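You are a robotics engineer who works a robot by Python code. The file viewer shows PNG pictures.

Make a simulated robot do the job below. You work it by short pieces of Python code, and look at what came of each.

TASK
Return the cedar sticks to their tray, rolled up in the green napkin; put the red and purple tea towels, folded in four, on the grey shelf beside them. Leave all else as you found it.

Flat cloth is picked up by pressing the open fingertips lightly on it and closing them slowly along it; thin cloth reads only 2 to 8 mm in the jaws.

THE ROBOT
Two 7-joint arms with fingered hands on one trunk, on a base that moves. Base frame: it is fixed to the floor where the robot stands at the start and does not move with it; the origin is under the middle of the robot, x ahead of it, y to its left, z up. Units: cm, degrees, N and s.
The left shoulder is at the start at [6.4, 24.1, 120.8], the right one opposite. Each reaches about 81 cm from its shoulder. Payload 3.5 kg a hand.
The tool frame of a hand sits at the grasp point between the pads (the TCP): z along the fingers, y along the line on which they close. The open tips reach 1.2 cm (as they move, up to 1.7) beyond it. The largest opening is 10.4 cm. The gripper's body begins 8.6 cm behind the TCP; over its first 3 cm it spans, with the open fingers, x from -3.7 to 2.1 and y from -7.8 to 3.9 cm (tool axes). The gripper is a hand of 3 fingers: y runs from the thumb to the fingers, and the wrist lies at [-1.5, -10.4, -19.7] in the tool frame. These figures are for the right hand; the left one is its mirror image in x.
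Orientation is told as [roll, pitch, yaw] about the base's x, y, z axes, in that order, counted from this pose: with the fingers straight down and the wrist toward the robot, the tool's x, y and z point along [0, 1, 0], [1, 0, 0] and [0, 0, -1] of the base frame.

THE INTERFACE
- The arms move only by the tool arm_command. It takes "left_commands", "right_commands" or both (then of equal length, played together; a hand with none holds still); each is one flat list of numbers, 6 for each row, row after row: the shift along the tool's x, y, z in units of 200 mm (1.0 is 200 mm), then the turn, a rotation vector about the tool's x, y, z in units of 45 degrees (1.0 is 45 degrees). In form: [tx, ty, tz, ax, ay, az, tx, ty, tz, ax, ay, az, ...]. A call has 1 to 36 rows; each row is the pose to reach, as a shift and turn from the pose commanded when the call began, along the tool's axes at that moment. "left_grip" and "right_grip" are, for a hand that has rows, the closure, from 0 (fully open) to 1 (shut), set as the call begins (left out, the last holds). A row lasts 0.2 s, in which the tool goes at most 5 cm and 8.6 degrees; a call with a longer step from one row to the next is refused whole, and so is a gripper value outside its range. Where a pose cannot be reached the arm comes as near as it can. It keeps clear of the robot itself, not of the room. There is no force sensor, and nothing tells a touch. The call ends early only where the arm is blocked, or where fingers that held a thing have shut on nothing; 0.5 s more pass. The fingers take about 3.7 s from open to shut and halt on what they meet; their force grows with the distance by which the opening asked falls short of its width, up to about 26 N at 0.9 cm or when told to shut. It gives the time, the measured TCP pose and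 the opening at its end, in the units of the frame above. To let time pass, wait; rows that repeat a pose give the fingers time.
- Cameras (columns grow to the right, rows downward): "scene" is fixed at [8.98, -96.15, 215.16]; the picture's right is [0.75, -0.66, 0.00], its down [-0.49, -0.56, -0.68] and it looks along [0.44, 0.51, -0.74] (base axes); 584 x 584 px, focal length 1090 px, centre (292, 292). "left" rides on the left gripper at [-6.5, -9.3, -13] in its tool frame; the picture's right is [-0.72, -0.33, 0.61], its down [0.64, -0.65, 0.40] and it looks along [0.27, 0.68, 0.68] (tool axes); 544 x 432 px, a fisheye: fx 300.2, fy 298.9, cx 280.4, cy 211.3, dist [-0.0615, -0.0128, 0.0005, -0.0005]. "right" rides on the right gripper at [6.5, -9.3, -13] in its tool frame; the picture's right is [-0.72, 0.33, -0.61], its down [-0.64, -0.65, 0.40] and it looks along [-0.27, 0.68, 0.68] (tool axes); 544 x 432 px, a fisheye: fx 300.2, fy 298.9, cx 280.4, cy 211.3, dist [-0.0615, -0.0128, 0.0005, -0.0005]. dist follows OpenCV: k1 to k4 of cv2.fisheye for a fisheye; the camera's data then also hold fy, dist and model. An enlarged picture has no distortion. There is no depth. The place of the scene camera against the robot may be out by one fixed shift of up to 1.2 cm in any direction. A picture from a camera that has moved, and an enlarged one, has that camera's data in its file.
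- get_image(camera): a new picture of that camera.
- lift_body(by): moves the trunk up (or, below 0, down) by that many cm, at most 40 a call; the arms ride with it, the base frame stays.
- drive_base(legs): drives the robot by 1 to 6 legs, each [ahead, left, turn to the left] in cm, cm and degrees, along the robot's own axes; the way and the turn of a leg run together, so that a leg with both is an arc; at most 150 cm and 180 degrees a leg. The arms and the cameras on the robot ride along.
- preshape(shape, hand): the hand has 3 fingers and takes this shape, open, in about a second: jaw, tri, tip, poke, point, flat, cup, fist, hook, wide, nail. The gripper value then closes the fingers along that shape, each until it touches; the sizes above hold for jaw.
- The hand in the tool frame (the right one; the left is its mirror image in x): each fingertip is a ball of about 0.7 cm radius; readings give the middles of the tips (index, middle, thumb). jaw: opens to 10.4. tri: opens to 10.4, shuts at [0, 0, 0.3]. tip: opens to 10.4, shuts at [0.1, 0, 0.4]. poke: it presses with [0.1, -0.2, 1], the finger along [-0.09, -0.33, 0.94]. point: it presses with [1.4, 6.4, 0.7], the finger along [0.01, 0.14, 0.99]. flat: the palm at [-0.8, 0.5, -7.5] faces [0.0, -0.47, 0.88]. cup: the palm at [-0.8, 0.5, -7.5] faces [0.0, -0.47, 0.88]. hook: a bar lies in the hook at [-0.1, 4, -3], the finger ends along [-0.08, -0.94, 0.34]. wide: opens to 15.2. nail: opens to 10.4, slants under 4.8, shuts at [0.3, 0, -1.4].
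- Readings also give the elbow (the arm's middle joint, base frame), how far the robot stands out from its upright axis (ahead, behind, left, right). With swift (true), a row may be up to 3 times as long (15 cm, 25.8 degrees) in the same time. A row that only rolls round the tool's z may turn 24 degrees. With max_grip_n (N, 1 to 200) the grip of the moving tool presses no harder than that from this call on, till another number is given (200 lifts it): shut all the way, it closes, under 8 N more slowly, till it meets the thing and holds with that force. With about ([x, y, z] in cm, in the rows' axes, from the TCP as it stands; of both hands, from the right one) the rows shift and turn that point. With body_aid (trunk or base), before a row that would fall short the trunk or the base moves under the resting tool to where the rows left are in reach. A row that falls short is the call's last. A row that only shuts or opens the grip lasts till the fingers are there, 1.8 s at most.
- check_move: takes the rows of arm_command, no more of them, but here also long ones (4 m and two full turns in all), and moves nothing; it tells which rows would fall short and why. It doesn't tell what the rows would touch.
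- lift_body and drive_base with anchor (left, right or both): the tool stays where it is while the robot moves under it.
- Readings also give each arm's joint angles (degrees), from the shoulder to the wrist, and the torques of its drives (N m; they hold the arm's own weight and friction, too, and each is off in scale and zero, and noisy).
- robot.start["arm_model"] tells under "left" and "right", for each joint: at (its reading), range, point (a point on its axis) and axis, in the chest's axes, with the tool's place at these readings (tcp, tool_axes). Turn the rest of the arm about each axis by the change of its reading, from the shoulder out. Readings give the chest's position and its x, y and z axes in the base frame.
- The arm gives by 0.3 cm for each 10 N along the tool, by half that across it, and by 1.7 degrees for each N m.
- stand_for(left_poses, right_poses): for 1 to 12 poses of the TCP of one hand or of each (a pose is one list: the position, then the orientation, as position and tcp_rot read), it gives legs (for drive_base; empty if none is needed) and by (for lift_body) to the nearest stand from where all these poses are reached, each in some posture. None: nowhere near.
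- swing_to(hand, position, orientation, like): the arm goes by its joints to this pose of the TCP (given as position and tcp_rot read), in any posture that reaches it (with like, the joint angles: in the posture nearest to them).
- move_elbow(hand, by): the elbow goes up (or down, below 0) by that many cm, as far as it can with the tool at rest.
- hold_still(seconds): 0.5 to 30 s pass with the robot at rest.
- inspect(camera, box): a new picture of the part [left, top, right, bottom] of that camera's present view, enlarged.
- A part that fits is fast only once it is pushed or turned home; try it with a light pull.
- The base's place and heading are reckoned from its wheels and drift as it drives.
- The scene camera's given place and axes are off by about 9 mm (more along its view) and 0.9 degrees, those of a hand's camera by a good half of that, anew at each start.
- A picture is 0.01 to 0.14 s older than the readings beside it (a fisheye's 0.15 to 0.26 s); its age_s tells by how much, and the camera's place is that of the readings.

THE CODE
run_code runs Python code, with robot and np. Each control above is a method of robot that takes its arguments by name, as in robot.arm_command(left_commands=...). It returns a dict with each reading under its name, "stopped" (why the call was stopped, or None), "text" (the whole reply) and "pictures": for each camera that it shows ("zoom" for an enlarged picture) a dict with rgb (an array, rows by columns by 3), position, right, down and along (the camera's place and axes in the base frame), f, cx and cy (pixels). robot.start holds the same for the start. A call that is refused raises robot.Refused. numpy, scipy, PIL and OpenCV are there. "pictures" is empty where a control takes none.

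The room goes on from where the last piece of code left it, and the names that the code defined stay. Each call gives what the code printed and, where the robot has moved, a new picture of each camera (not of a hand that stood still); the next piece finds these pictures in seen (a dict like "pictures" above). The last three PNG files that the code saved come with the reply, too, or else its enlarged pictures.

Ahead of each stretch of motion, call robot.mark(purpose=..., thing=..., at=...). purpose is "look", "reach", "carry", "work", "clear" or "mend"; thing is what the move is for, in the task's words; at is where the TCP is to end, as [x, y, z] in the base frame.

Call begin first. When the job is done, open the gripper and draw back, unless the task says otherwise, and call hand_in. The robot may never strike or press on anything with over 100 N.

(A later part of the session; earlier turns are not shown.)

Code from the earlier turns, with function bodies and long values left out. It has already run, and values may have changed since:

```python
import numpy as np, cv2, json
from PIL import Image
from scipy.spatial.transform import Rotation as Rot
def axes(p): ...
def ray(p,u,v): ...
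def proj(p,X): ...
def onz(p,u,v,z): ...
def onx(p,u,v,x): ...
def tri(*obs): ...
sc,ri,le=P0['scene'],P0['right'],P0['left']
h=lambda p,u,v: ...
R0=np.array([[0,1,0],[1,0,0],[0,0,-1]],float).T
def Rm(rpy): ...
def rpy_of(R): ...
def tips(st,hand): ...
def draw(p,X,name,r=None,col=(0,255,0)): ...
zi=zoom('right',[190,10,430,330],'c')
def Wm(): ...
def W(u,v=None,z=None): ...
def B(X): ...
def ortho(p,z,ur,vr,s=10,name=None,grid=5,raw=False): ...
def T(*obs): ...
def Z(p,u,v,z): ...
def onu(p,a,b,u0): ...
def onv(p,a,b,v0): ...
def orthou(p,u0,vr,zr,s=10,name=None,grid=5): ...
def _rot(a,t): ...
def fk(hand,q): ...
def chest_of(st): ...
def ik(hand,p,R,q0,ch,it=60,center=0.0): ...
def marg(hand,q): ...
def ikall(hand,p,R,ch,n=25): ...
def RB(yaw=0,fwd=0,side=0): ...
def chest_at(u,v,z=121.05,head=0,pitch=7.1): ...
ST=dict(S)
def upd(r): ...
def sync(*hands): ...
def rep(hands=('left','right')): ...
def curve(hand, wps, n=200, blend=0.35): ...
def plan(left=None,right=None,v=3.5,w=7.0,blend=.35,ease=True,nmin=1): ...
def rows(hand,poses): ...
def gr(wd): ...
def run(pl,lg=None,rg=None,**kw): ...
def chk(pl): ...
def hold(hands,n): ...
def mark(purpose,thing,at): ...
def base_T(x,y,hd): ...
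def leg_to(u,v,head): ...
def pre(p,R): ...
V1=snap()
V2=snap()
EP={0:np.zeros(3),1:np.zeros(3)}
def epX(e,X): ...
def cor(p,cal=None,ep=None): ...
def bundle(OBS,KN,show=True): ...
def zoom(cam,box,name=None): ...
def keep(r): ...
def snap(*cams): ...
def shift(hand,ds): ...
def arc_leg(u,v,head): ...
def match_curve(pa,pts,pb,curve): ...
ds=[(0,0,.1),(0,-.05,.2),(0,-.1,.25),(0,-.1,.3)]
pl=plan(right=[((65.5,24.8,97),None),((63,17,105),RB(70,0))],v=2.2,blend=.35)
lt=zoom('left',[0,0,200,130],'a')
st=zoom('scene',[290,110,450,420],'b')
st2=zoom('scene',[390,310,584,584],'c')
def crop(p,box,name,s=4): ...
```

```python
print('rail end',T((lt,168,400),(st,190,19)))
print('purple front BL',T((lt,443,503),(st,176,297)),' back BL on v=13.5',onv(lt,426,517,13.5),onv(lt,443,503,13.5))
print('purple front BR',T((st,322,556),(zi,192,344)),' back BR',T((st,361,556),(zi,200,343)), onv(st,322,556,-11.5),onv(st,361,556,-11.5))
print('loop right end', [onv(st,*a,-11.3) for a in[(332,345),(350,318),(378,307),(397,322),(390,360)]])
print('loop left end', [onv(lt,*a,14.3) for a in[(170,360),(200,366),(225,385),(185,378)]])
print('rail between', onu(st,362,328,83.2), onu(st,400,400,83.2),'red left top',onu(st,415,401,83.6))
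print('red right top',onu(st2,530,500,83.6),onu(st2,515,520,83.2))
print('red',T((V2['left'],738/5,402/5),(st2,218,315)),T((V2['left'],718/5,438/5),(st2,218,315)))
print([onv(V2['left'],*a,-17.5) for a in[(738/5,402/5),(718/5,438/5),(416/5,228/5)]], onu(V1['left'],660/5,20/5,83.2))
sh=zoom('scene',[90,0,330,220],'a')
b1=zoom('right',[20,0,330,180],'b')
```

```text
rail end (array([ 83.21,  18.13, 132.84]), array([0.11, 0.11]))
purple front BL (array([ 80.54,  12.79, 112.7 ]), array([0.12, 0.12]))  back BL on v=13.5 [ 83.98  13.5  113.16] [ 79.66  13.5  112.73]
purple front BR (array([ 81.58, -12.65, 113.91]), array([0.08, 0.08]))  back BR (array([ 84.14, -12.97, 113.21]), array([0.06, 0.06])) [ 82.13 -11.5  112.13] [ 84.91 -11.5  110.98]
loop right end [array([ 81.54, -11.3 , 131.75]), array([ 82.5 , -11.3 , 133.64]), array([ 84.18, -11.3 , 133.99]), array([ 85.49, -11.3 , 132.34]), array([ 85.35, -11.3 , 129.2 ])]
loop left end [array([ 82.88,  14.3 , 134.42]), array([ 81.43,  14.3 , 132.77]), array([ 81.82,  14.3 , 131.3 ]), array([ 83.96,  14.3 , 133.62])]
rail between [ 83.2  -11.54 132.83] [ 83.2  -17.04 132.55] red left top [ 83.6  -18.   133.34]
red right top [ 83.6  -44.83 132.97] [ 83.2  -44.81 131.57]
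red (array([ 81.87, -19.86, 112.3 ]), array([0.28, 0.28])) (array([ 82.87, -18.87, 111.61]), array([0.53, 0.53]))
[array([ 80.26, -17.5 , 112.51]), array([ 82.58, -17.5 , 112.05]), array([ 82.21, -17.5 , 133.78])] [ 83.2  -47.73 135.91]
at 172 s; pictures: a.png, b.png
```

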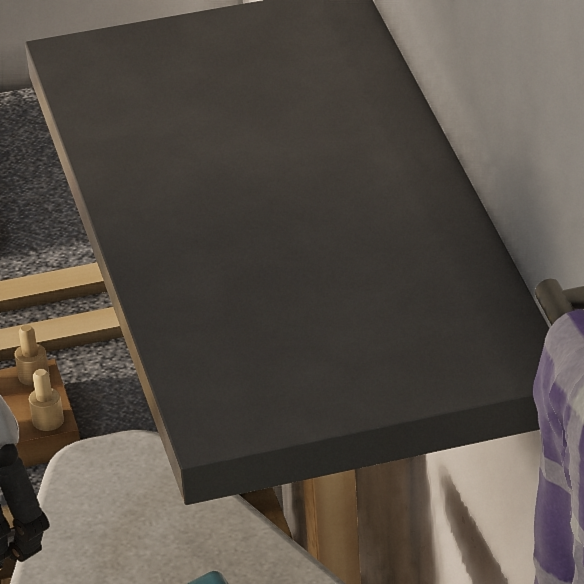

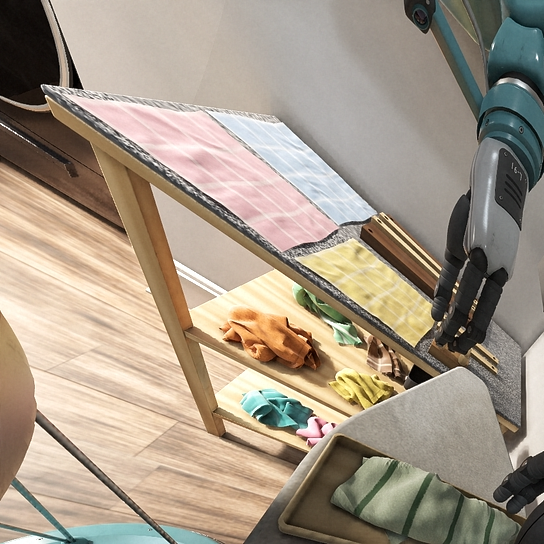

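```python
print('shelf',[Z(sh,*a,113.0) for a in[(26,42),(182,470),(374,0),(520,278)]])
print('bench foot',Z(b1,219,436,0),Z(V1['right'],155,226,0),'top corner',T((b1,42,86),(V1['right'],245,82)))
print('bench top front near board',[onv(b1,*a,74) for a in[(200,190),(420,358)]])
def RT(pitch=0,yaw=0,roll=0):
    # pitch the fingers forward about the hand's own x, roll about board u, then yaw about the vertical
    return Wm()@Rot.from_euler('z',yaw,degrees=True).as_matrix()@Rot.from_euler('x',roll,degrees=True).as_matrix()@Rot.from_euler('y',-pitch,degrees=True).as_matrix()@R0
def chain(hand,seq,st,q0,z=121.05,show=True):
    ch=chest_at(st[0],st[1],z,st[2]); q=np.array(q0,float); out=[]
    for nm,p,R in seq:
        q,e,P=ik(hand,W(p),R,q,ch,70,.3); out.append(q.copy())
        if show: print(f'  {hand[0]} {nm:8s}',q.round(0),'m',round(marg(hand,q)),'e',round(e,1),'elb',B(P[3]).round(0),'wr',B(P[5]).round(0))
    return out
for pt in(25,40):
    print('pitch',pt)
    chain('left',[('pre',(75,12,142),RT(pt)),('rail',(83.2,12,133.5),RT(pt)),('up',(79,12,146),RT(pt))],(21,1,0),[96,40,-83,100,60,-80,60])
    chain('right',[('pre',(75,-9.5,142),RT(pt)),('rail',(83.2,-9.5,133.5),RT(pt)),('up',(79,-9.5,146),RT(pt))],(21,1,0),[91,27,-76,100,60,-80,60])
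print('overhang pinch')
for hand,v in(('left',10),('right',-9)):
    for o in ikall(hand,W(46,v,88),RT(90),chest_at(4,0,121),14)[:4]: print(hand,o[0].round(0),round(o[1]),o[2].round(0))
```

```text
shelf [array([ 66.26,  81.33, 113.  ]), array([ 65.87,  33.36, 113.  ]), array([ 91.19,  78.77, 113.  ]), array([ 90.69,  44.5 , 113.  ])]
bench foot [ 2.62 72.69 -0.  ] [ 2.12 73.27  0.  ] top corner (array([-1.41, 69.58, 81.93]), array([0.36, 0.36]))
bench top front near board [array([11.42, 74.  , 80.99]), array([53.46, 74.  , 78.77])]
pitch 25
  l pre      [138.  25. -78.  83.  71. -91.  56.] m 24 e 0.0 elb [ 48.  35. 140.] wr [ 57.  14. 155.]
  l rail     [124.  24. -78.  82.  59. -82.  56.] m 33 e 0.0 elb [ 53.  35. 134.] wr [ 65.  14. 147.]
  l up       [138.  16. -74.  62.  67. -89.  43.] m 26 e 0.0 elb [ 49.  31. 141.] wr [ 61.  14. 159.]
  r pre      [138.  24. -78.  83.  71. -91.  57.] m 24 e 0.0 elb [ 48. -33. 140.] wr [ 57. -11. 155.]
  r rail     [124.  24. -79.  81.  59. -82.  57.] m 33 e 0.0 elb [ 53. -33. 134.] wr [ 65. -11. 147.]
  r up       [138.  15. -74.  61.  67. -89.  44.] m 26 e 0.0 elb [ 49. -28. 141.] wr [ 61. -11. 159.]
pitch 40
  l pre      [134.  30. -75. 100.  55. -88.  66.] m 27 e 0.0 elb [ 49.  38. 138.] wr [ 54.  14. 150.]
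  l rail     [117.  29. -76.  97.  40. -80.  66.] m 35 e 0.0 elb [ 53.  37. 131.] wr [ 63.  14. 142.]
  l up       [132.  24. -71.  83.  52. -85.  55.] m 30 e 0.0 elb [ 50.  35. 138.] wr [ 58.  14. 154.]
  r pre      [134.  29. -76. 100.  55. -89.  66.] m 26 e 0.0 elb [ 49. -35. 138.] wr [ 54. -11. 150.]
  r rail     [117.  29. -76.  97.  40. -80.  66.] m 35 e 0.0 elb [ 53. -35. 131.] wr [ 63. -11. 142.]
  r up       [132.  23. -71.  83.  52. -85.  55.] m 30 e 0.0 elb [ 50. -32. 138.] wr [ 58. -11. 154.]
overhang pinch
left [  2.  15. -49.  81.  44.  75. -45.] 38 [10. 30. 91.]
left [  17.   22.  -73.   81. -116.  -89.  125.] 26 [16. 33. 92.]
right [  3.  13. -50.  80.  44.  75. -46.] 36 [ 10. -29.  91.]
at 172 s; pictures: none, as the robot has not moved
```

```python
SB=(3,-8.5,0)
chain('left',[('high',(60,2,135),RT(25,10)),('start',(45.3,9,113),RT(20,35)),('mid',(45.3,-3,100),RT(20,30)),('end',(45.3,-16,90),RT(20,22)),('up',(42,-8,97),RT(30,0)),('p60',(40,3,92),RT(60,0)),('pinch',(46,5,88),RT(90)),('lift',(50,5,105),RT(70)),('lift2',(52,3,120),RT(50))],SB,[138,25,-78,83,71,-91,56])
chain('right',[('high',(65,-15,135),RT(25,20)),('start',(68,9,113),RT(35,55)),('mid',(68,-3,100),RT(40,60)),('end',(68,-16,90),RT(40,65)),('up',(55,-17,98),RT(45,30)),('p60',(40,-14,93),RT(65,0)),('pinch',(46,-14,88),RT(90)),('lift',(50,-14,105),RT(70)),('lift2',(52,-16,120),RT(50))],SB,[138,25,-78,83,71,-91,56])
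for SC,vc in(((21,41,15),69.3),((21,38,0),45.3)):
    print(SC)
    for hand,dv in(('left',9.5),('right',-9.5)):
        chain(hand,[('high',(68,vc+dv,142),RT(45)),('back',(86,vc+dv,128),RT(45)),('end',(70,vc+dv,115),RT(55))],SC,[100,25,-78,100,20,-91,70])
```

```text
l high     [135.  23. -87.  88.  65. -91.  71.] m 24 e 0.0 elb [ 32.  25. 139.] wr [ 42.   0. 148.]
  l start    [ 141.   26. -114.  136.   77. -103.  136.] m 8 e 0.0 elb [ 31.  26. 140.] wr [ 31.   1. 128.]
  l mid      [ 119.   -2. -118.  121.   67. -105.  152.] m 10 e 0.0 elb [ 38.  12. 131.] wr [ 30. -10. 115.]
  l end      [  81.  -15. -108.   92.   31. -115.  128.] m 0 e 0.3 elb [ 36.   5. 112.] wr [ 29. -21. 105.]
  l up       [  80.    8. -107.  133.    4. -115.  110.] m 0 e 4.5 elb [ 38.  17. 111.] wr [ 23.  -6. 109.]
  l p60      [ -3.  33. -60. 127. -90. -66.  90.] m 17 e 0.0 elb [ 6. 30. 94.] wr [18.  5. 93.]
  l pinch    [  17.   27.  -72.   83. -115.  -88.  128.] m 27 e 0.0 elb [15. 27. 93.] wr [26.  7. 78.]
  l lift     [ 10.  29. -45. 134. -71. -54.  74.] m 10 e 0.0 elb [13. 28. 94.] wr [ 28.   7. 102.]
  l lift2    [ 45.   0. -30. 143. -23. -97.  18.] m 1 e 0.0 elb [30. 14. 98.] wr [ 30.   5. 125.]
  r high     [119.  22. -69.  76.  67. -73.  36.] m 42 e 0.0 elb [ 36. -42. 133.] wr [ 49. -23. 148.]
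  r start    [ 91.  -3. -71.  53.  76. -30.  -4.] m 20 e 0.0 elb [ 39. -28. 118.] wr [ 58.  -8. 123.]
  r mid      [ 62.  10. -46.  64.  89. -35. -48.] m 33 e 0.0 elb [ 35. -36. 105.] wr [ 59. -22. 108.]
  r end      [ 54.   9. -15.  43.  93. -61. -85.] m 32 e 0.0 elb [ 33. -36. 102.] wr [ 61. -35.  98.]
  r up       [ 14.  20. -21. 124.  20. -39.   4.] m 20 e 0.0 elb [ 15. -42.  93.] wr [ 37. -29. 105.]
  r p60      [-22.   6. -42. 119.  60.  40. -80.] m 25 e 0.0 elb [ -3. -34.  93.] wr [ 18. -16.  92.]
  r pinch    [  4.   7. -49.  75.  40.  74. -46.] m 30 e 0.0 elb [ 10. -34.  91.] wr [ 26. -16.  78.]
  r lift     [  12.   13.  -51.  126.  102.   54. -113.] m 18 e 0.0 elb [ 14. -37.  91.] wr [ 28. -16. 102.]
  r lift2    [  52.    3.  -42.  138.  155.  102. -151.] m 6 e 0.0 elb [ 32. -32. 101.] wr [ 30. -18. 125.]
(21, 41, 15)
  l high     [114.  54. -54. 103.  65. -68.  35.] m 41 e 0.0 elb [ 32.  93. 128.] wr [ 47.  80. 149.]
  l back     [ 94.  37. -57.  80.  45. -45.  31.] m 60 e 0.0 elb [ 41.  88. 121.] wr [ 65.  80. 135.]
  l end      [ 48.  65. -39. 128.   3. -39.  69.] m 16 e 0.0 elb [ 25.  94. 111.] wr [ 48.  80. 118.]
  r high     [ 147.   -8.  -90.   75.   57. -101.   85.] m 14 e 0.0 elb [ 50.  31. 143.] wr [ 47.  58. 149.]
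  r back     [112.  -3. -83.  66.  20. -88.  78.] m 20 e 0.0 elb [ 60.  31. 129.] wr [ 65.  58. 135.]
  r end      [ 50. -18. -60. 100. -59. -96.  49.] m 5 e 0.0 elb [ 50.  36. 101.] wr [ 48.  58. 118.]
(21, 38, 0)
  l high     [137.  45. -71. 119.  58. -93.  69.] m 22 e 0.0 elb [ 45.  81. 136.] wr [ 47.  56. 149.]
  l back     [102.  39. -70. 104.  26. -72.  65.] m 40 e 0.0 elb [ 52.  79. 124.] wr [ 65.  56. 135.]
  l end      [ 49.  43. -49. 144. -17. -88.  60.] m 0 e 3.2 elb [ 45.  81. 105.] wr [ 50.  56. 117.]
  r high     [144.  19. -81. 106.  57. -96.  83.] m 19 e 0.0 elb [ 47.   7. 143.] wr [ 47.  34. 149.]
  r back     [108.  15. -78.  91.  22. -81.  74.] m 34 e 0.0 elb [ 56.   9. 127.] wr [ 65.  34. 135.]
  r end      [ 38.  -2. -51. 132. -44. -85.  34.] m 12 e 0.0 elb [44. 17. 96.] wr [ 48.  34. 118.]
at 172 s; pictures: none, as the robot has not moved
```

```python
SB=(-3,3,0)
ql=chain('left',[('high',(56,13,146),RT(25)),('front',(44,11,118),RT(15)),('start',(43,11,104),RT(10)),('end',(64.5,11,91),RT(25)),('lift',(63,12,118),RT(30)),('lift2',(61,14,143),RT(30))],SB,[138,25,-78,83,71,-91,56])
qr=chain('right',[('high',(56,-8,146),RT(25)),('front',(44,-10,118),RT(15)),('start',(43,-10,104),RT(10)),('end',(64.5,-10,91),RT(25)),('up',(55,-8,99),RT(40)),('p55',(47,-3,98),RT(55,5)),('p70',(40,3,93),RT(72,10)),('pre',(38,9,88),RT(90,15)),('pinch',(46,11,88),RT(90,15)),('lift0',(45,11,102),RT(85,15)),('lift',(43,12,118),RT(80,20)),('lift2',(41,14,143),RT(80,20))],SB,[138,25,-78,83,71,-91,56])
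for SC,ve in(((21.5,43,4),65),((21.5,33,0),48.5)):
    print(SC)
    chain('left',[('high',(86.5,ve,142),RT(30)),('back',(86.5,ve-16,128),RT(30)),('end',(86.5,ve,115),RT(30))],SC,ql[-1])
    chain('right',[('high',(67,ve,142),RT(80,22)),('back',(67,ve-16,128),RT(75,18)),('end',(67,ve,115),RT(75,22))],SC,qr[-1])
```

```text
l high     [137.  13. -73.  58.  66. -88.  42.] m 27 e 0.0 elb [ 26.  31. 141.] wr [ 38.  15. 159.]
  l front    [127.  32. -93. 124.  67. -89.  93.] m 20 e 0.0 elb [ 27.  40. 134.] wr [ 29.  13. 134.]
  l start    [108.  31. -99. 130.  48. -90. 101.] m 14 e 0.0 elb [ 30.  40. 125.] wr [ 29.  13. 122.]
  l end      [ 64.  18. -71.  78.   2. -60.  71.] m 41 e 0.0 elb [ 29.  34. 106.] wr [ 47.  13. 104.]
  l lift     [ 97.  25. -73.  94.  30. -78.  65.] m 37 e 0.0 elb [ 32.  37. 122.] wr [ 44.  14. 130.]
  l lift2    [128.  15. -70.  61.  56. -81.  43.] m 34 e 0.0 elb [ 28.  32. 137.] wr [ 42.  16. 155.]
  r high     [137.  15. -73.  59.  66. -88.  42.] m 27 e 0.0 elb [ 26. -26. 141.] wr [ 38. -10. 159.]
  r front    [125.  42. -90. 129.  66. -89.  87.] m 15 e 0.0 elb [ 25. -39. 132.] wr [ 29. -12. 134.]
  r start    [103.  43. -94. 135.  46. -89.  94.] m 9 e 0.0 elb [ 27. -39. 123.] wr [ 29. -12. 122.]
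  r end      [ 63.  26. -69.  83.   4. -57.  69.] m 49 e 0.0 elb [ 27. -32. 106.] wr [ 47. -12. 104.]
  r up       [ 42.  26. -52. 116. -20. -72.  61.] m 28 e 0.0 elb [ 21. -32.  99.] wr [ 34. -10. 107.]
  r p55      [ 18.  20. -51. 122. -54. -57.  64.] m 22 e 0.0 elb [ 11. -29.  93.] wr [ 25.  -6. 101.]
  r p70      [ 16.  19. -70. 105. -97. -62. 100.] m 39 e 0.0 elb [  9. -28.  92.] wr [19. -2. 89.]
  r pre      [  26.    5.  -87.   66. -114.  -86.  127.] m 28 e 0.0 elb [ 13. -21.  92.] wr [19.  2. 78.]
  r pinch    [  35.   -5.  -88.   46. -107.  -85.  138.] m 18 e 0.0 elb [ 17. -15.  95.] wr [27.  4. 78.]
  r lift0    [ 34.   8. -76.  95. -96. -64. 103.] m 31 e 0.0 elb [ 18. -23.  94.] wr [26.  4. 93.]
  r lift     [ 43.   4. -67. 122. -60. -60.  63.] m 22 e 0.0 elb [ 22. -21.  97.] wr [ 24.   3. 111.]
  r lift2    [103.  -2. -62. 116. -12. -91.  65.] m 21 e 0.0 elb [ 33. -18. 125.] wr [ 22.   5. 136.]
(21.5, 43, 4)
  l high     [124.  22. -65.  60.  58. -76.  31.] m 39 e 0.0 elb [ 51.  78. 135.] wr [ 68.  67. 154.]
  l back     [114.  12. -78.  78.  44. -77.  63.] m 35 e 0.0 elb [ 54.  73. 130.] wr [ 68.  51. 140.]
  l end      [ 91.  40. -70.  99.  33. -66.  58.] m 45 e 0.0 elb [ 50.  86. 119.] wr [ 68.  67. 127.]
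  r high     [111. -11. -74.  96. -11. -87.  78.] m 12 e 0.0 elb [ 57.  30. 129.] wr [ 48.  56. 135.]
  r back     [ 58.   2. -56. 135. -36. -81.  42.] m 9 e 0.0 elb [ 54.  23. 103.] wr [ 47.  41. 123.]
  r end      [ 51. -11. -76. 100. -61. -70.  71.] m 12 e 0.0 elb [ 50.  29. 100.] wr [ 47.  55. 110.]
(21.5, 33, 0)
  l high     [126.  21. -69.  64.  56. -80.  40.] m 35 e 0.0 elb [ 53.  65. 136.] wr [ 68.  50. 154.]
  l back     [117.   7. -81.  74.  44. -79.  67.] m 30 e 0.0 elb [ 56.  58. 131.] wr [ 68.  34. 140.]
  l end      [ 94.  37. -75. 102.  30. -73.  66.] m 42 e 0.0 elb [ 53.  73. 120.] wr [ 68.  50. 127.]
  r high     [107.  -5. -69. 107. -11. -86.  74.] m 18 e 0.0 elb [ 57.  14. 127.] wr [ 48.  39. 135.]
  r back     [ 58.  12. -53. 142. -27. -79.  45.] m 2 e 0.0 elb [ 52.   5. 103.] wr [ 47.  24. 123.]
  r end      [ 46.  -4. -74. 112. -59. -65.  67.] m 19 e 0.0 elb [47. 14. 98.] wr [ 47.  39. 110.]
at 172 s; pictures: none, as the robot has not moved
```

```python
mark('reach','purple tea towel',(83.1,-9.4,133.7))
r=robot.drive_base(legs=[arc_leg(21,1.3,0)]); upd(r); sync(); CUR=6; EP[6]=np.zeros(3); rep()
pl=plan(left=[((62,22,124),RT(10,-30)),((68,13,141),RT(22,-3)),((79.5,12,141.3),RT(25))],right=[((63,-4,124),RT(10,30)),((68,-9,141),RT(22,3)),((79.5,-9.4,141.3),RT(25))],v=4.2,w=7.8,blend=.45)
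t=robot.check_move(**{hnd+'_commands':rows(hnd,ps) for hnd,ps in pl.items()})['text']; print(len(pl['left']),t)
if 'every row' in t:
    run(pl,lg=5.2,rg=5.2); rep()
```

```text
t 173.6 stopped None base [19.9, -7.39, -24.1]
left B [ 59.33  28.55 104.06] err [0. 0. 0.] rerr [0. 0. 0.] w 2.91 q [ 96.  81. -83. 121. 116. -65. -39.] elb [ 35.  55. 121.]
   tips [[59.31, 26.28, 103.65], [60.92, 26.75, 103.64], [58.76, 30.79, 103.76]] tq [4.86, 0.62, 6.86, 0.36, -0.05, 0.35, 0.14]
right B [ 63.91   2.8  104.98] err [0. 0. 0.] rerr [0. 0. 0.] w 7.38 q [ 91.  27. -76. 114.  73. -70.  28.] elb [ 56. -34. 119.]
   tips [[65.6, 6.96, 104.67], [67.02, 6.14, 104.55], [61.68, -1.1, 104.67]] tq [14.35, 0.59, 6.16, -0.1, -0.22, 0.68, 0.03]
15 every row is in reach
left fingertips at the last pose, as now bent (base frame): [[79.3, -22.7, 141.8], [80.0, -21.2, 141.8], [75.7, -20.5, 140.0]]
right fingertips at the last pose, as now bent (base frame): [[72.9, -42.0, 142.8], [72.2, -43.5, 142.8], [65.3, -39.2, 139.1]]
t 177.2 stopped None base [19.88, -7.42, -24.1]
left B [ 79.53  12.06 141.25] err [ 0.03  0.06 -0.05] rerr [-0.1  0.1  0.2] w 5.07 q [137.  22. -81.  75.  70. -85.  52.] elb [ 50.  34. 140.]
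   tips [[82.66, 11.4, 142.3], [82.73, 13.25, 142.32], [76.54, 12.03, 139.51]] tq [9.49, 0.65, 5.61, -1.07, -1.03, 0.53, 0.21]
right B [ 79.52  -9.36 141.3 ] err [ 0.02  0.04 -0.  ] rerr [ 0.1 -0.2 -0. ] w 5.3 q [132.  20. -72.  74.  63. -90.  50.] elb [ 51. -31. 138.]
   tips [[82.64, -8.74, 142.34], [82.84, -10.5, 142.39], [76.49, -9.32, 139.58]] tq [13.65, 0.7, 4.22, -1.28, -0.74, 0.68, 0.18]
at 177 s; pictures: scene, right, left
```

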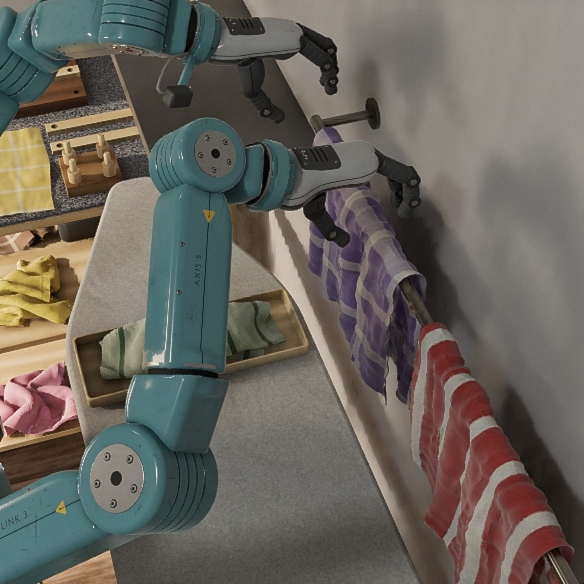

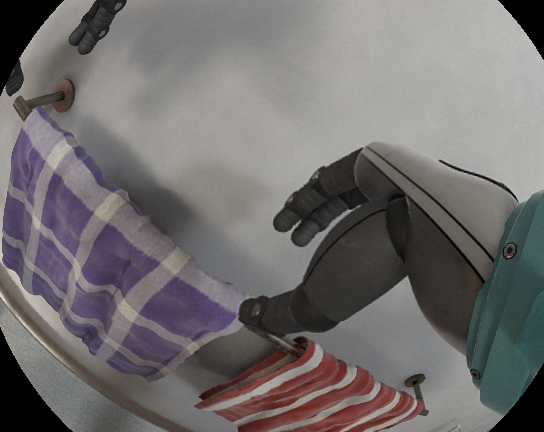

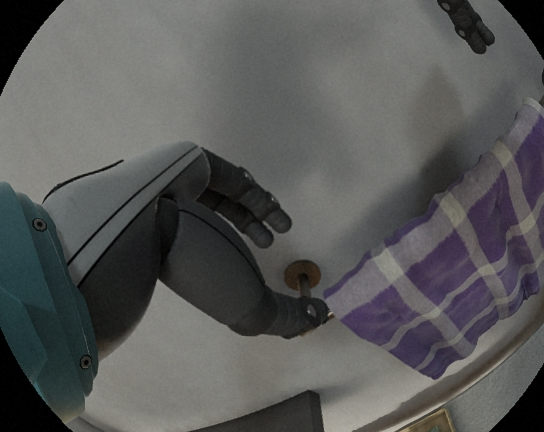

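```python
r1=zoom('right',[0,60,150,230],'a'); l1=zoom('left',[270,220,430,360],'b'); r2=zoom('right',[170,250,440,432],'c')
```

```text
at 177 s; pictures: a.png, b.png, c.png
```

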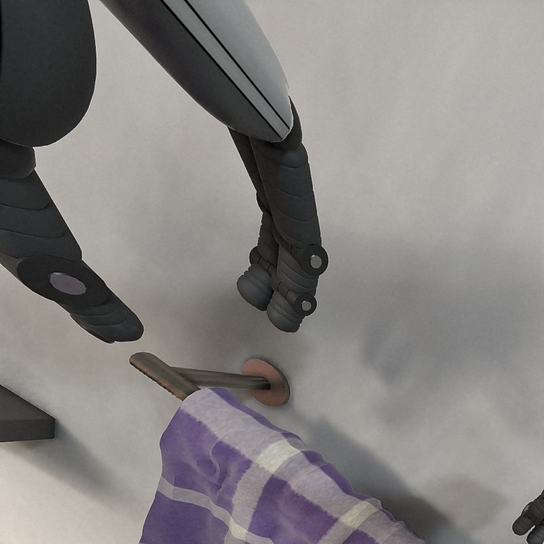

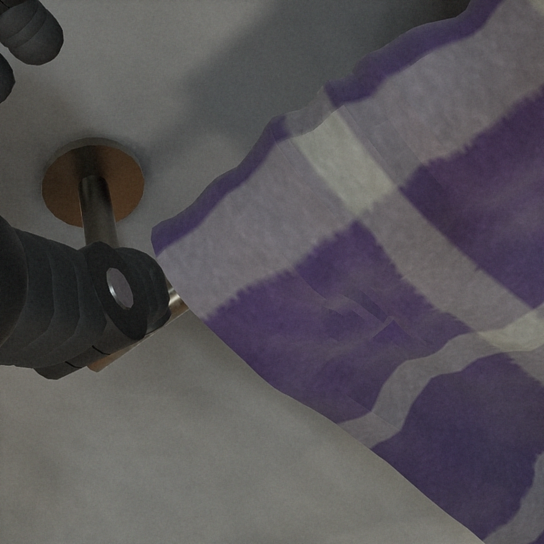

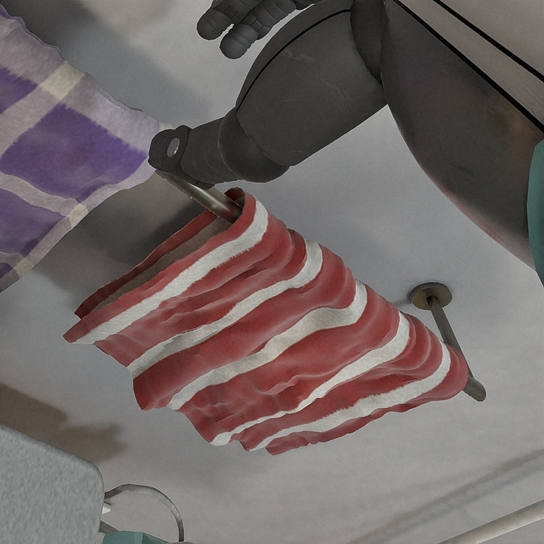

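```python
l2=zoom('left',[420,60,544,240],'a'); s1=zoom('scene',[230,20,450,340]); draw(cor(s1),np.r_[tips(ST,'left'),tips(ST,'right')],'b',.7); print(proj(cor(s1),np.r_[tips(ST,'left'),tips(ST,'right')]))
```

```text
[[277.06 127.69]
 [268.22 110.47]
 [181.15 176.8 ]
 [398.73 331.93]
 [414.13 350.68]
 [297.26 398.53]]
at 177 s; pictures: a.png, b.png
```

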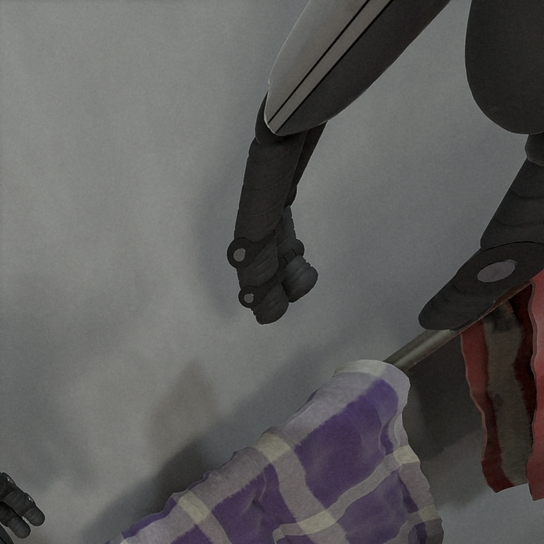

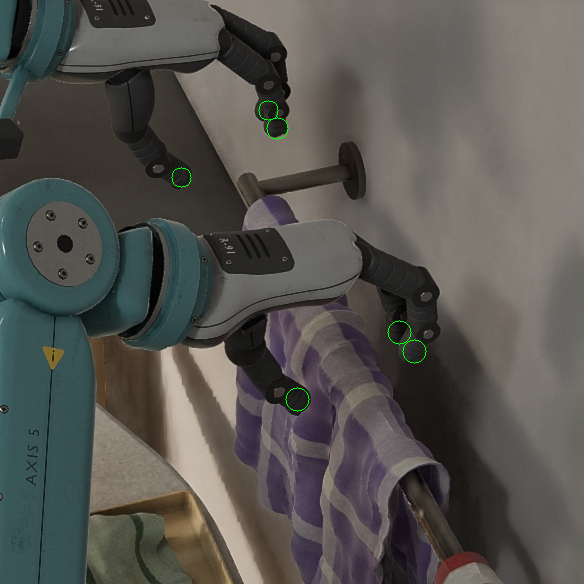

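```python
print('rail left end',T((r1,140,359),(s1,247,181)))
print('rail axis',[onu(p,a,b,83.2) for p,a,b in[(r2,228,209),(r2,190,186),(l2,412,352),(s1,425,510),(r2,474,390),(r1,180,385)]])
print('stripe front edge left end',T((r1,183,401),(l1,205,319)),'back edge',onv(l1,160,252,14),onv(l1,205,319,14))
print('cross1 centre',T((r1,273,456),(l1,345,160)))
print('right end: front of stripe',T((r2,150,166),(l2,385,378)),T((s1,404,465),(l2,385,378)),'edge',onu(l2,385,363,83.5))
print('red left top',onu(r2,236,190,83.8),'red right',onu(r2,462,368,83.0),onu(r2,450,345,84),'red front BL',onv(r2,64,337,-18.5),'back BL',onv(r2,76,313,-18.5))
print('mount',onu(r1,266,381,90.4),onu(l1,94,183,90.4),T((r1,266,381),(l1,94,183)),onu(r2,430,295,90.4))
```

```text
rail left end (array([ 83.16,  18.23, 133.12]), array([0.06, 0.06]))
rail axis [array([ 83.2 , -19.41, 132.99]), array([ 83.2 , -16.13, 132.72]), array([ 83.2 , -15.21, 132.97]), array([ 83.2 , -13.25, 132.17]), array([ 83.2 , -51.44, 132.5 ]), array([ 83.2 ,  15.89, 133.31])]
stripe front edge left end (array([ 81.06,  13.57, 133.94]), array([0.27, 0.27])) back edge [ 83.19  14.   134.48] [ 81.67  14.   132.95]
cross1 centre (array([ 81.47,   8.02, 134.65]), array([0.1, 0.1]))
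right end: front of stripe (array([ 82.19, -12.5 , 133.27]), array([0.12, 0.12])) (array([ 82.  , -11.69, 134.25]), array([0.49, 0.49])) edge [ 83.5  -13.99 133.3 ]
red left top [ 83.8  -19.   134.18] red right [ 83.   -46.95 133.88] [ 84.   -45.41 134.27] red front BL [ 80.62 -18.5  116.38] back BL [ 81.97 -18.5  117.14]
mount [ 90.4   16.97 133.4 ] [ 90.4   16.87 133.05] (array([ 89.76,  16.54, 133.63]), array([0.14, 0.14])) [ 90.4  -49.96 132.86]
at 177 s; pictures: none, as the robot has not moved
```

```python
pl=plan(left=[((82.2,12.2,137.8),RT(16)),((83.1,12.2,133.55),RT(15))],right=[((82.2,-10.4,137.8),RT(16)),((83.1,-10.4,133.55),RT(15))],v=1.6,w=5,blend=.4)
run(pl); rep()
run(hold(['left','right'],6),lg=0,rg=0,max_grip_n=8); rep(); print(ST['left_fingertips'],ST['right_fingertips'])
r1=zoom('right',[170,170,370,370],'a'); l1=zoom('left',[190,170,390,370],'b'); s1=zoom('scene',[280,70,460,330],'c')
```

```text
t 179.1 stopped None base [19.89, -7.41, -24.1]
left B [ 83.1   12.24 133.52] err [-0.    0.04 -0.03] rerr [0.1 0.  0.2] w 5.07 q [129.  20. -82.  69.  72. -84.  48.] elb [ 52.  33. 136.]
   tips [[86.36, 11.58, 134.0], [86.44, 13.43, 134.01], [79.84, 12.21, 132.33]] tq [12.15, 0.08, 6.28, -0.96, -0.82, 0.36, 0.1]
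right B [ 83.11 -10.35 133.51] err [ 0.01  0.05 -0.04] rerr [-0.   0.1  0.1] w 5.3 q [124.  19. -73.  69.  65. -88.  47.] elb [ 53. -30. 135.]
   tips [[86.37, -9.73, 134.0], [86.57, -11.49, 134.01], [79.84, -10.3, 132.34]] tq [16.13, 0.08, 4.53, -1.2, -0.45, 0.68, 0.07]
t 182.5 stopped None base [19.89, -7.42, -24.1]
left B [ 83.24  12.24 133.66] err [0.14 0.04 0.11] rerr [-0.2 -0.   0. ] w 0.43 q [129.  20. -82.  68.  72. -84.  49.] elb [ 52.  33. 136.]
   tips [[84.5, 11.65, 133.38], [84.55, 13.42, 133.41], [81.98, 12.23, 132.87]] tq [10.14, 0.15, 5.38, 0.07, -0.07, -0.35, 0.04]
right B [ 83.19 -10.34 133.63] err [0.09 0.06 0.08] rerr [-0.1  0.1  0.2] w 0.38 q [124.  19. -73.  69.  65. -88.  47.] elb [ 53. -30. 135.]
   tips [[84.38, -9.68, 133.34], [84.4, -11.29, 133.44], [81.55, -10.35, 132.78]] tq [14.14, -0.16, 3.78, -0.45, 0.05, 0.14, 0.01]
[[-0.59, 1.15, 0.6], [1.18, 1.2, 0.59], [-0.01, -1.42, 0.43]] [[0.66, 1.07, 0.59], [-0.95, 1.12, 0.5], [-0.02, -1.8, 0.39]]
at 183 s; pictures: scene, right, left, a.png, b.png, c.png
```

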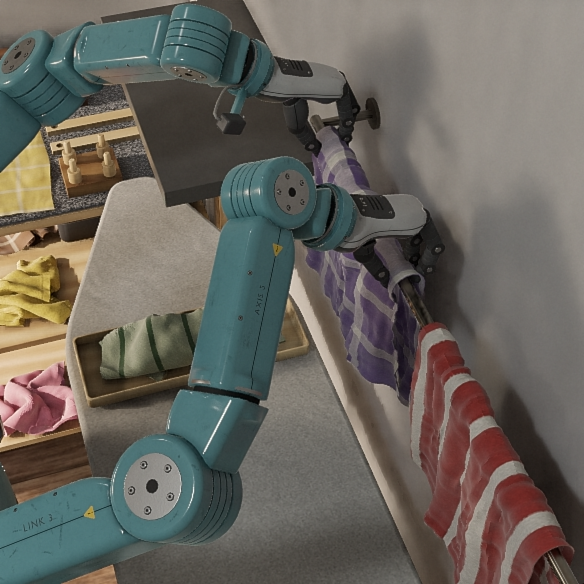

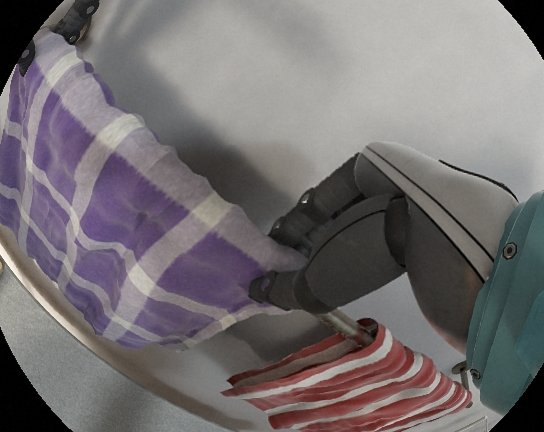

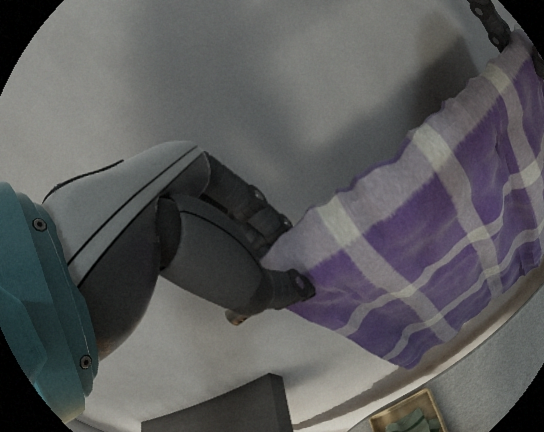

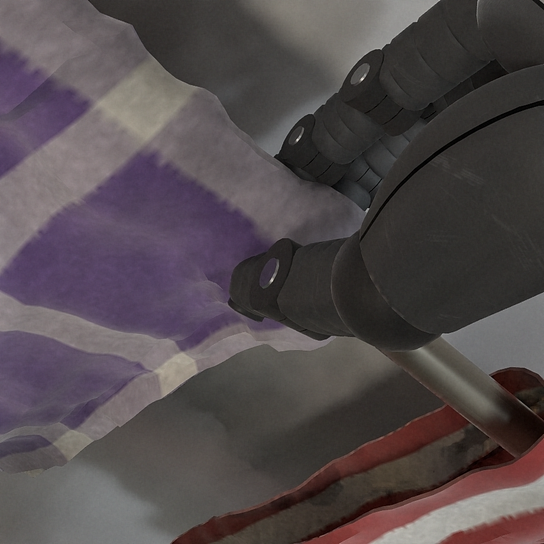

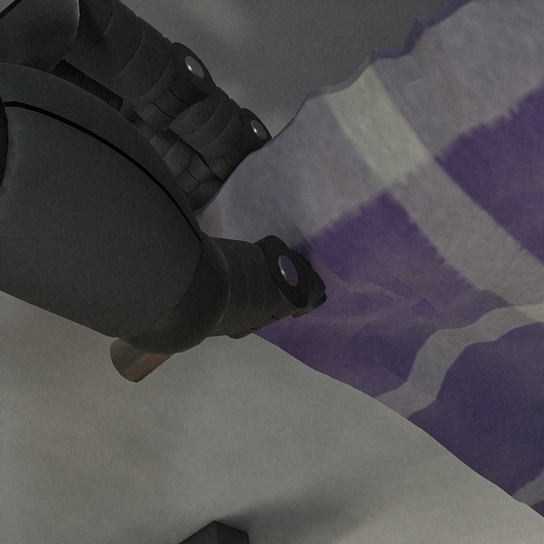

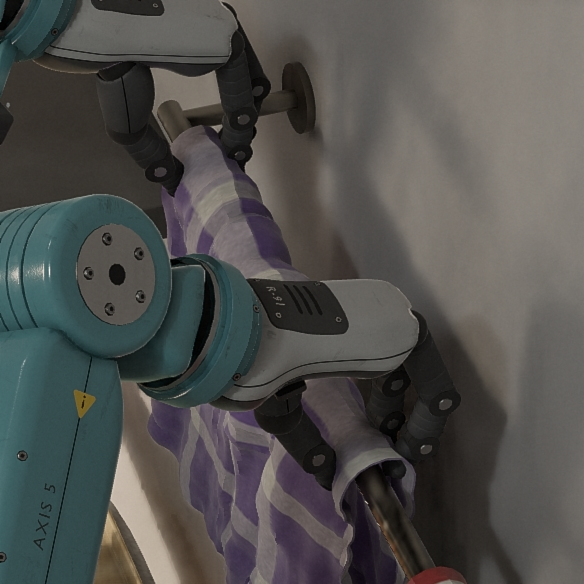

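```python
dz=-(RT(15)[:,2]@Wm())
ds=[dz*d for d in(.15,.35,.55,.75,.95,1.15,1.35,1.6,1.9,2.3)]
run({'left':shift('left',ds),'right':shift('right',ds)},max_grip_n=10); rep(); print(ST['left_fingertips'],ST['right_fingertips'])
r1=zoom('right',[170,170,370,370],'a'); l1=zoom('left',[190,170,390,370],'b'); s1=zoom('scene',[280,70,460,330],'c')
```

```text
t 185.5 stopped None base [19.89, -7.42, -24.1]
left B [ 82.47  12.23 135.78] err [-0.03  0.03  0.01] rerr [0.  0.1 0. ] w 0.21 q [131.  18. -82.  65.  74. -85.  47.] elb [ 52.  32. 138.]
   tips [[82.93, 11.51, 135.47], [83.14, 13.28, 135.53], [81.7, 12.26, 135.26]] tq [11.06, 0.58, 5.84, -0.51, -0.91, 0.51, 0.16]
right B [ 82.52 -10.34 135.75] err [ 0.02  0.06 -0.02] rerr [0.  0.1 0. ] w 0.08 q [126.  18. -72.  66.  66. -90.  44.] elb [ 53. -29. 136.]
   tips [[82.99, -9.76, 135.31], [83.25, -11.39, 135.69], [81.58, -10.36, 135.3]] tq [16.05, -0.29, 4.35, -1.37, -0.54, 0.72, 0.08]
[[-0.72, 0.36, 0.42], [1.05, 0.58, 0.42], [0.03, -0.88, 0.3]] [[0.58, 0.34, 0.55], [-1.05, 0.69, 0.24], [-0.02, -1.02, 0.19]]
at 187 s; pictures: scene, right, left, a.png, b.png, c.png
```

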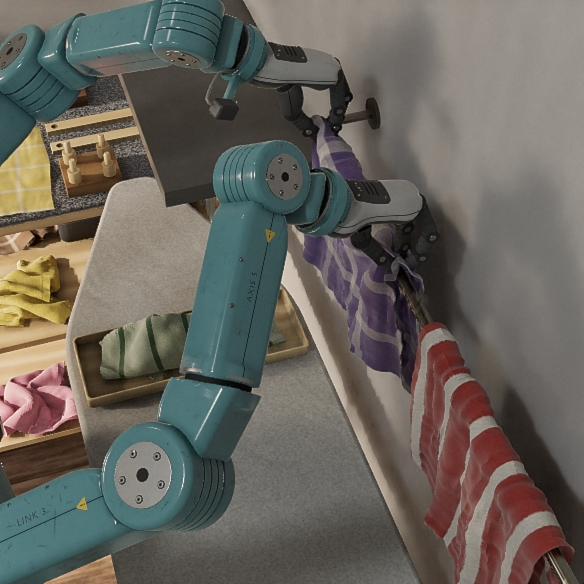

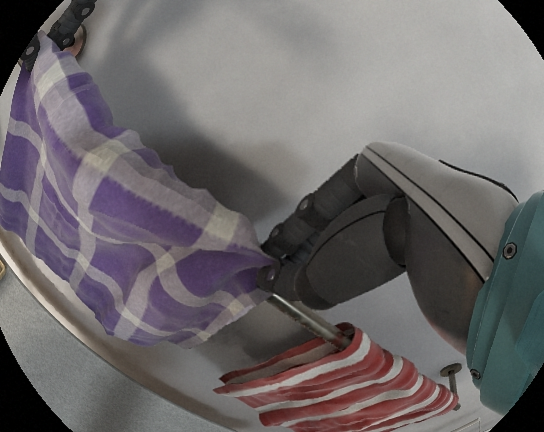

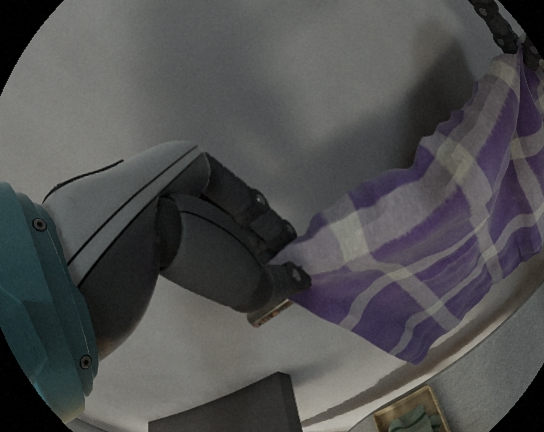

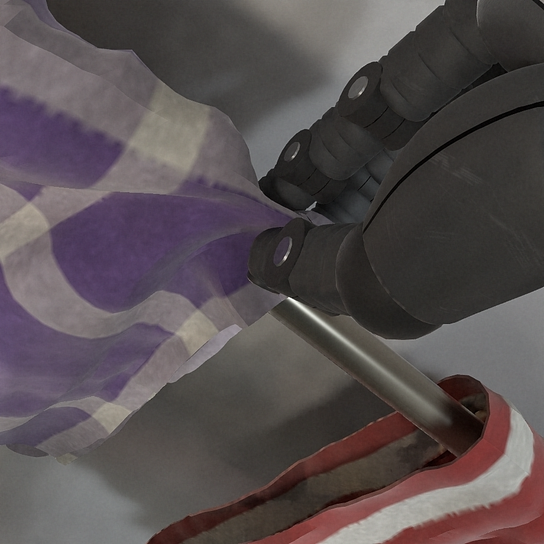

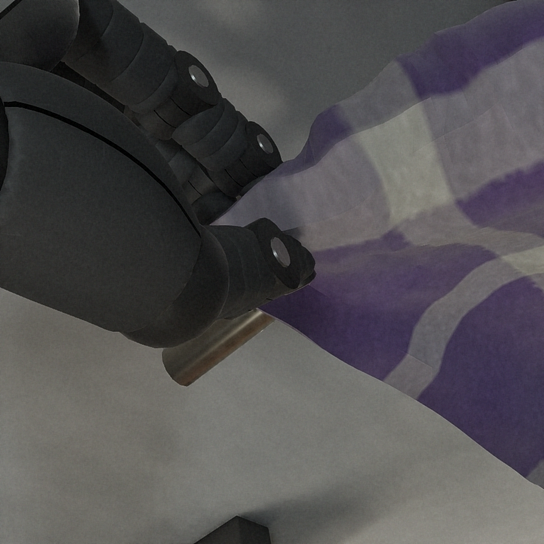

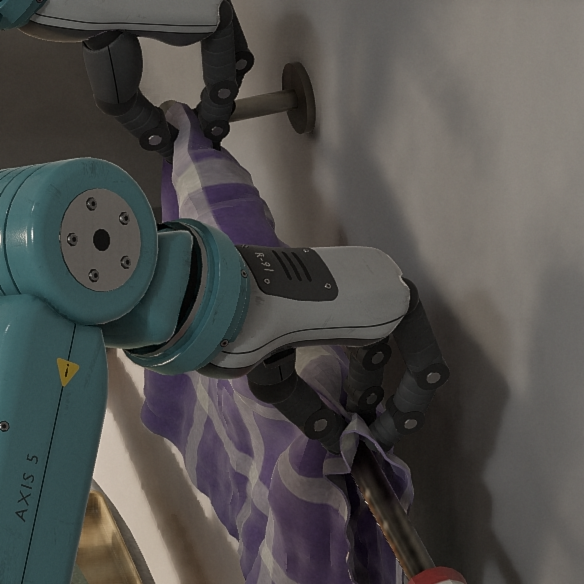

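```python
mark('carry','purple tea towel',(64.5,-10.5,91))
pl=plan(left=[((81.3,12.4,143),RT(22)),((76,12.5,149),RT(28))],right=[((81.3,-10.5,143),RT(22)),((76,-10.6,149),RT(28))],v=2.2,blend=.5)
run(pl); rep(); print(ST['left_fingertips'],ST['right_fingertips'])
```

```text
t 189.1 stopped None base [19.89, -7.42, -24.1]
left B [ 75.95  12.53 149.01] err [-0.05  0.03  0.01] rerr [ 0.1 -0.   0.1] w 0.21 q [145.  18. -79.  66.  73. -88.  46.] elb [ 47.  32. 143.]
   tips [[76.61, 11.75, 148.85], [76.66, 13.57, 148.91], [75.31, 12.56, 148.33]] tq [8.63, 0.33, 4.57, -1.35, -0.96, 0.56, 0.1]
right B [ 76.02 -10.53 148.99] err [ 0.02  0.07 -0.01] rerr [ 0.  0. -0.] w 0.08 q [140.  17. -69.  66.  65. -93.  44.] elb [ 49. -29. 141.]
   tips [[76.57, -9.95, 148.66], [76.74, -11.58, 149.1], [75.2, -10.55, 148.34]] tq [13.04, 0.01, 3.83, -1.76, -0.5, 0.64, 0.09]
[[-0.77, 0.51, 0.45], [1.05, 0.58, 0.42], [0.03, -0.88, 0.3]] [[0.58, 0.34, 0.55], [-1.05, 0.69, 0.24], [-0.02, -1.02, 0.19]]
at 189 s; pictures: scene, right, left
```

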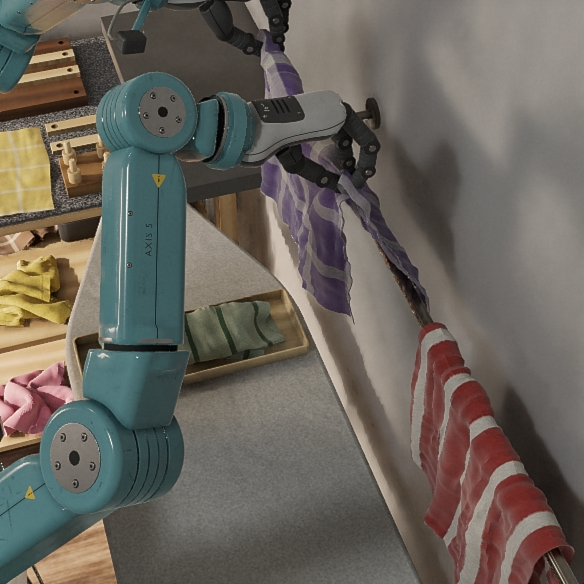

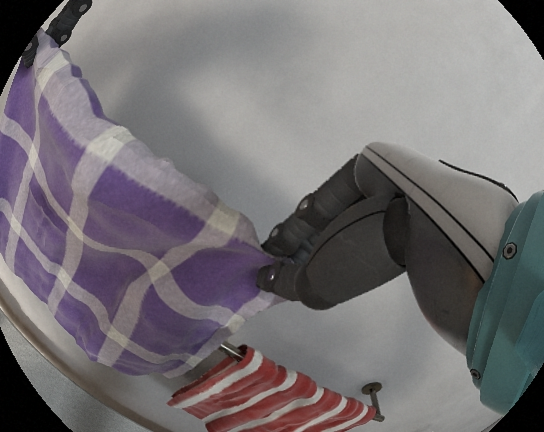

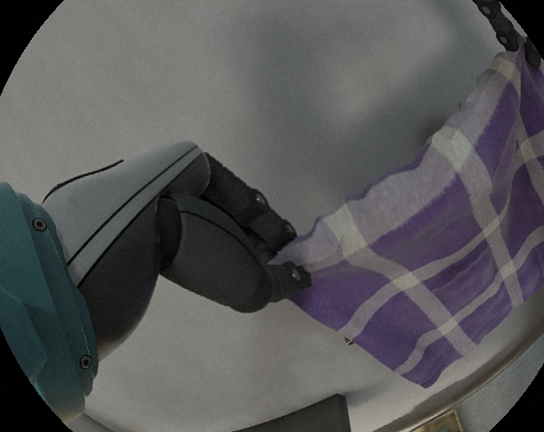

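```python
r=robot.drive_base(legs=[arc_leg(-3,2,0)]); upd(r); sync(); CUR=7; EP[7]=np.zeros(3); rep()
V=snap(); s1=zoom('scene',[0,0,330,400],'a')
```

```text
t 192.0 stopped None base [-1.55, 3.27, -23.9]
left B [ 52.27  13.35 149.02] err [0. 0. 0.] rerr [0. 0. 0.] w 0.21 q [145.  18. -79.  66.  73. -88.  46.] elb [ 23.  33. 143.]
   tips [[52.93, 12.58, 148.86], [52.98, 14.4, 148.92], [51.63, 13.38, 148.34]] tq [8.59, 0.62, 4.86, -0.91, -1.01, 0.57, 0.16]
right B [ 52.32  -9.69 149.02] err [0. 0. 0.] rerr [0. 0. 0.] w 0.08 q [140.  17. -69.  66.  65. -93.  44.] elb [ 25. -29. 141.]
   tips [[52.88, -9.11, 148.69], [53.04, -10.74, 149.13], [51.51, -9.71, 148.37]] tq [12.98, 0.35, 3.09, -1.31, -0.64, 0.71, 0.17]
at 194 s; pictures: scene, right, left, a.png
```

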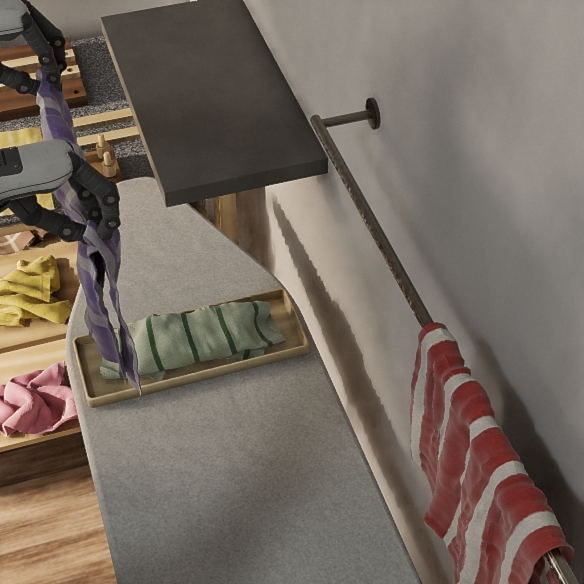

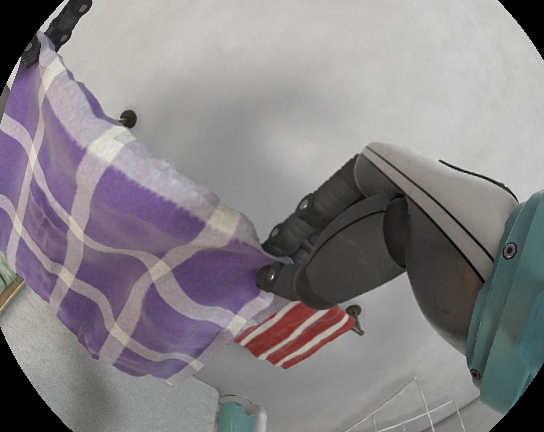

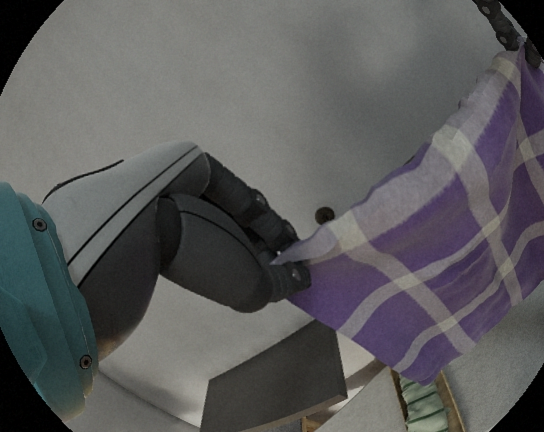

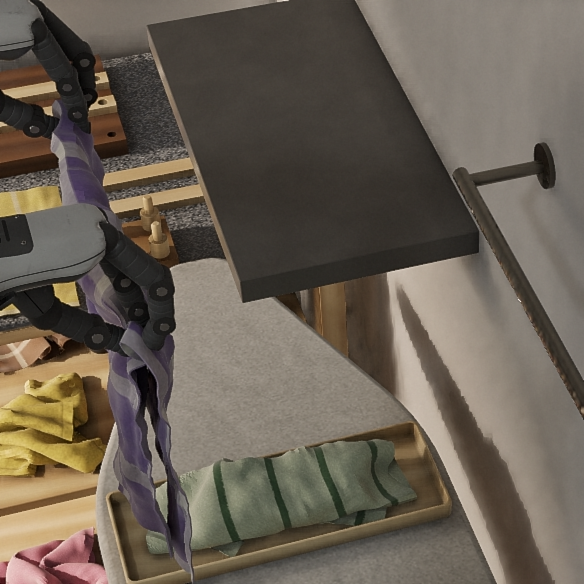

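```python
s1=zoom('scene',[20,180,200,410]); draw(cor(s1),tips(ST,'right'),'a',.7)
l1=zoom('left',[330,290,500,420],'b'); r1=zoom('right',[70,270,280,410],'c')
```

```text
at 194 s; pictures: a.png, b.png, c.png
```

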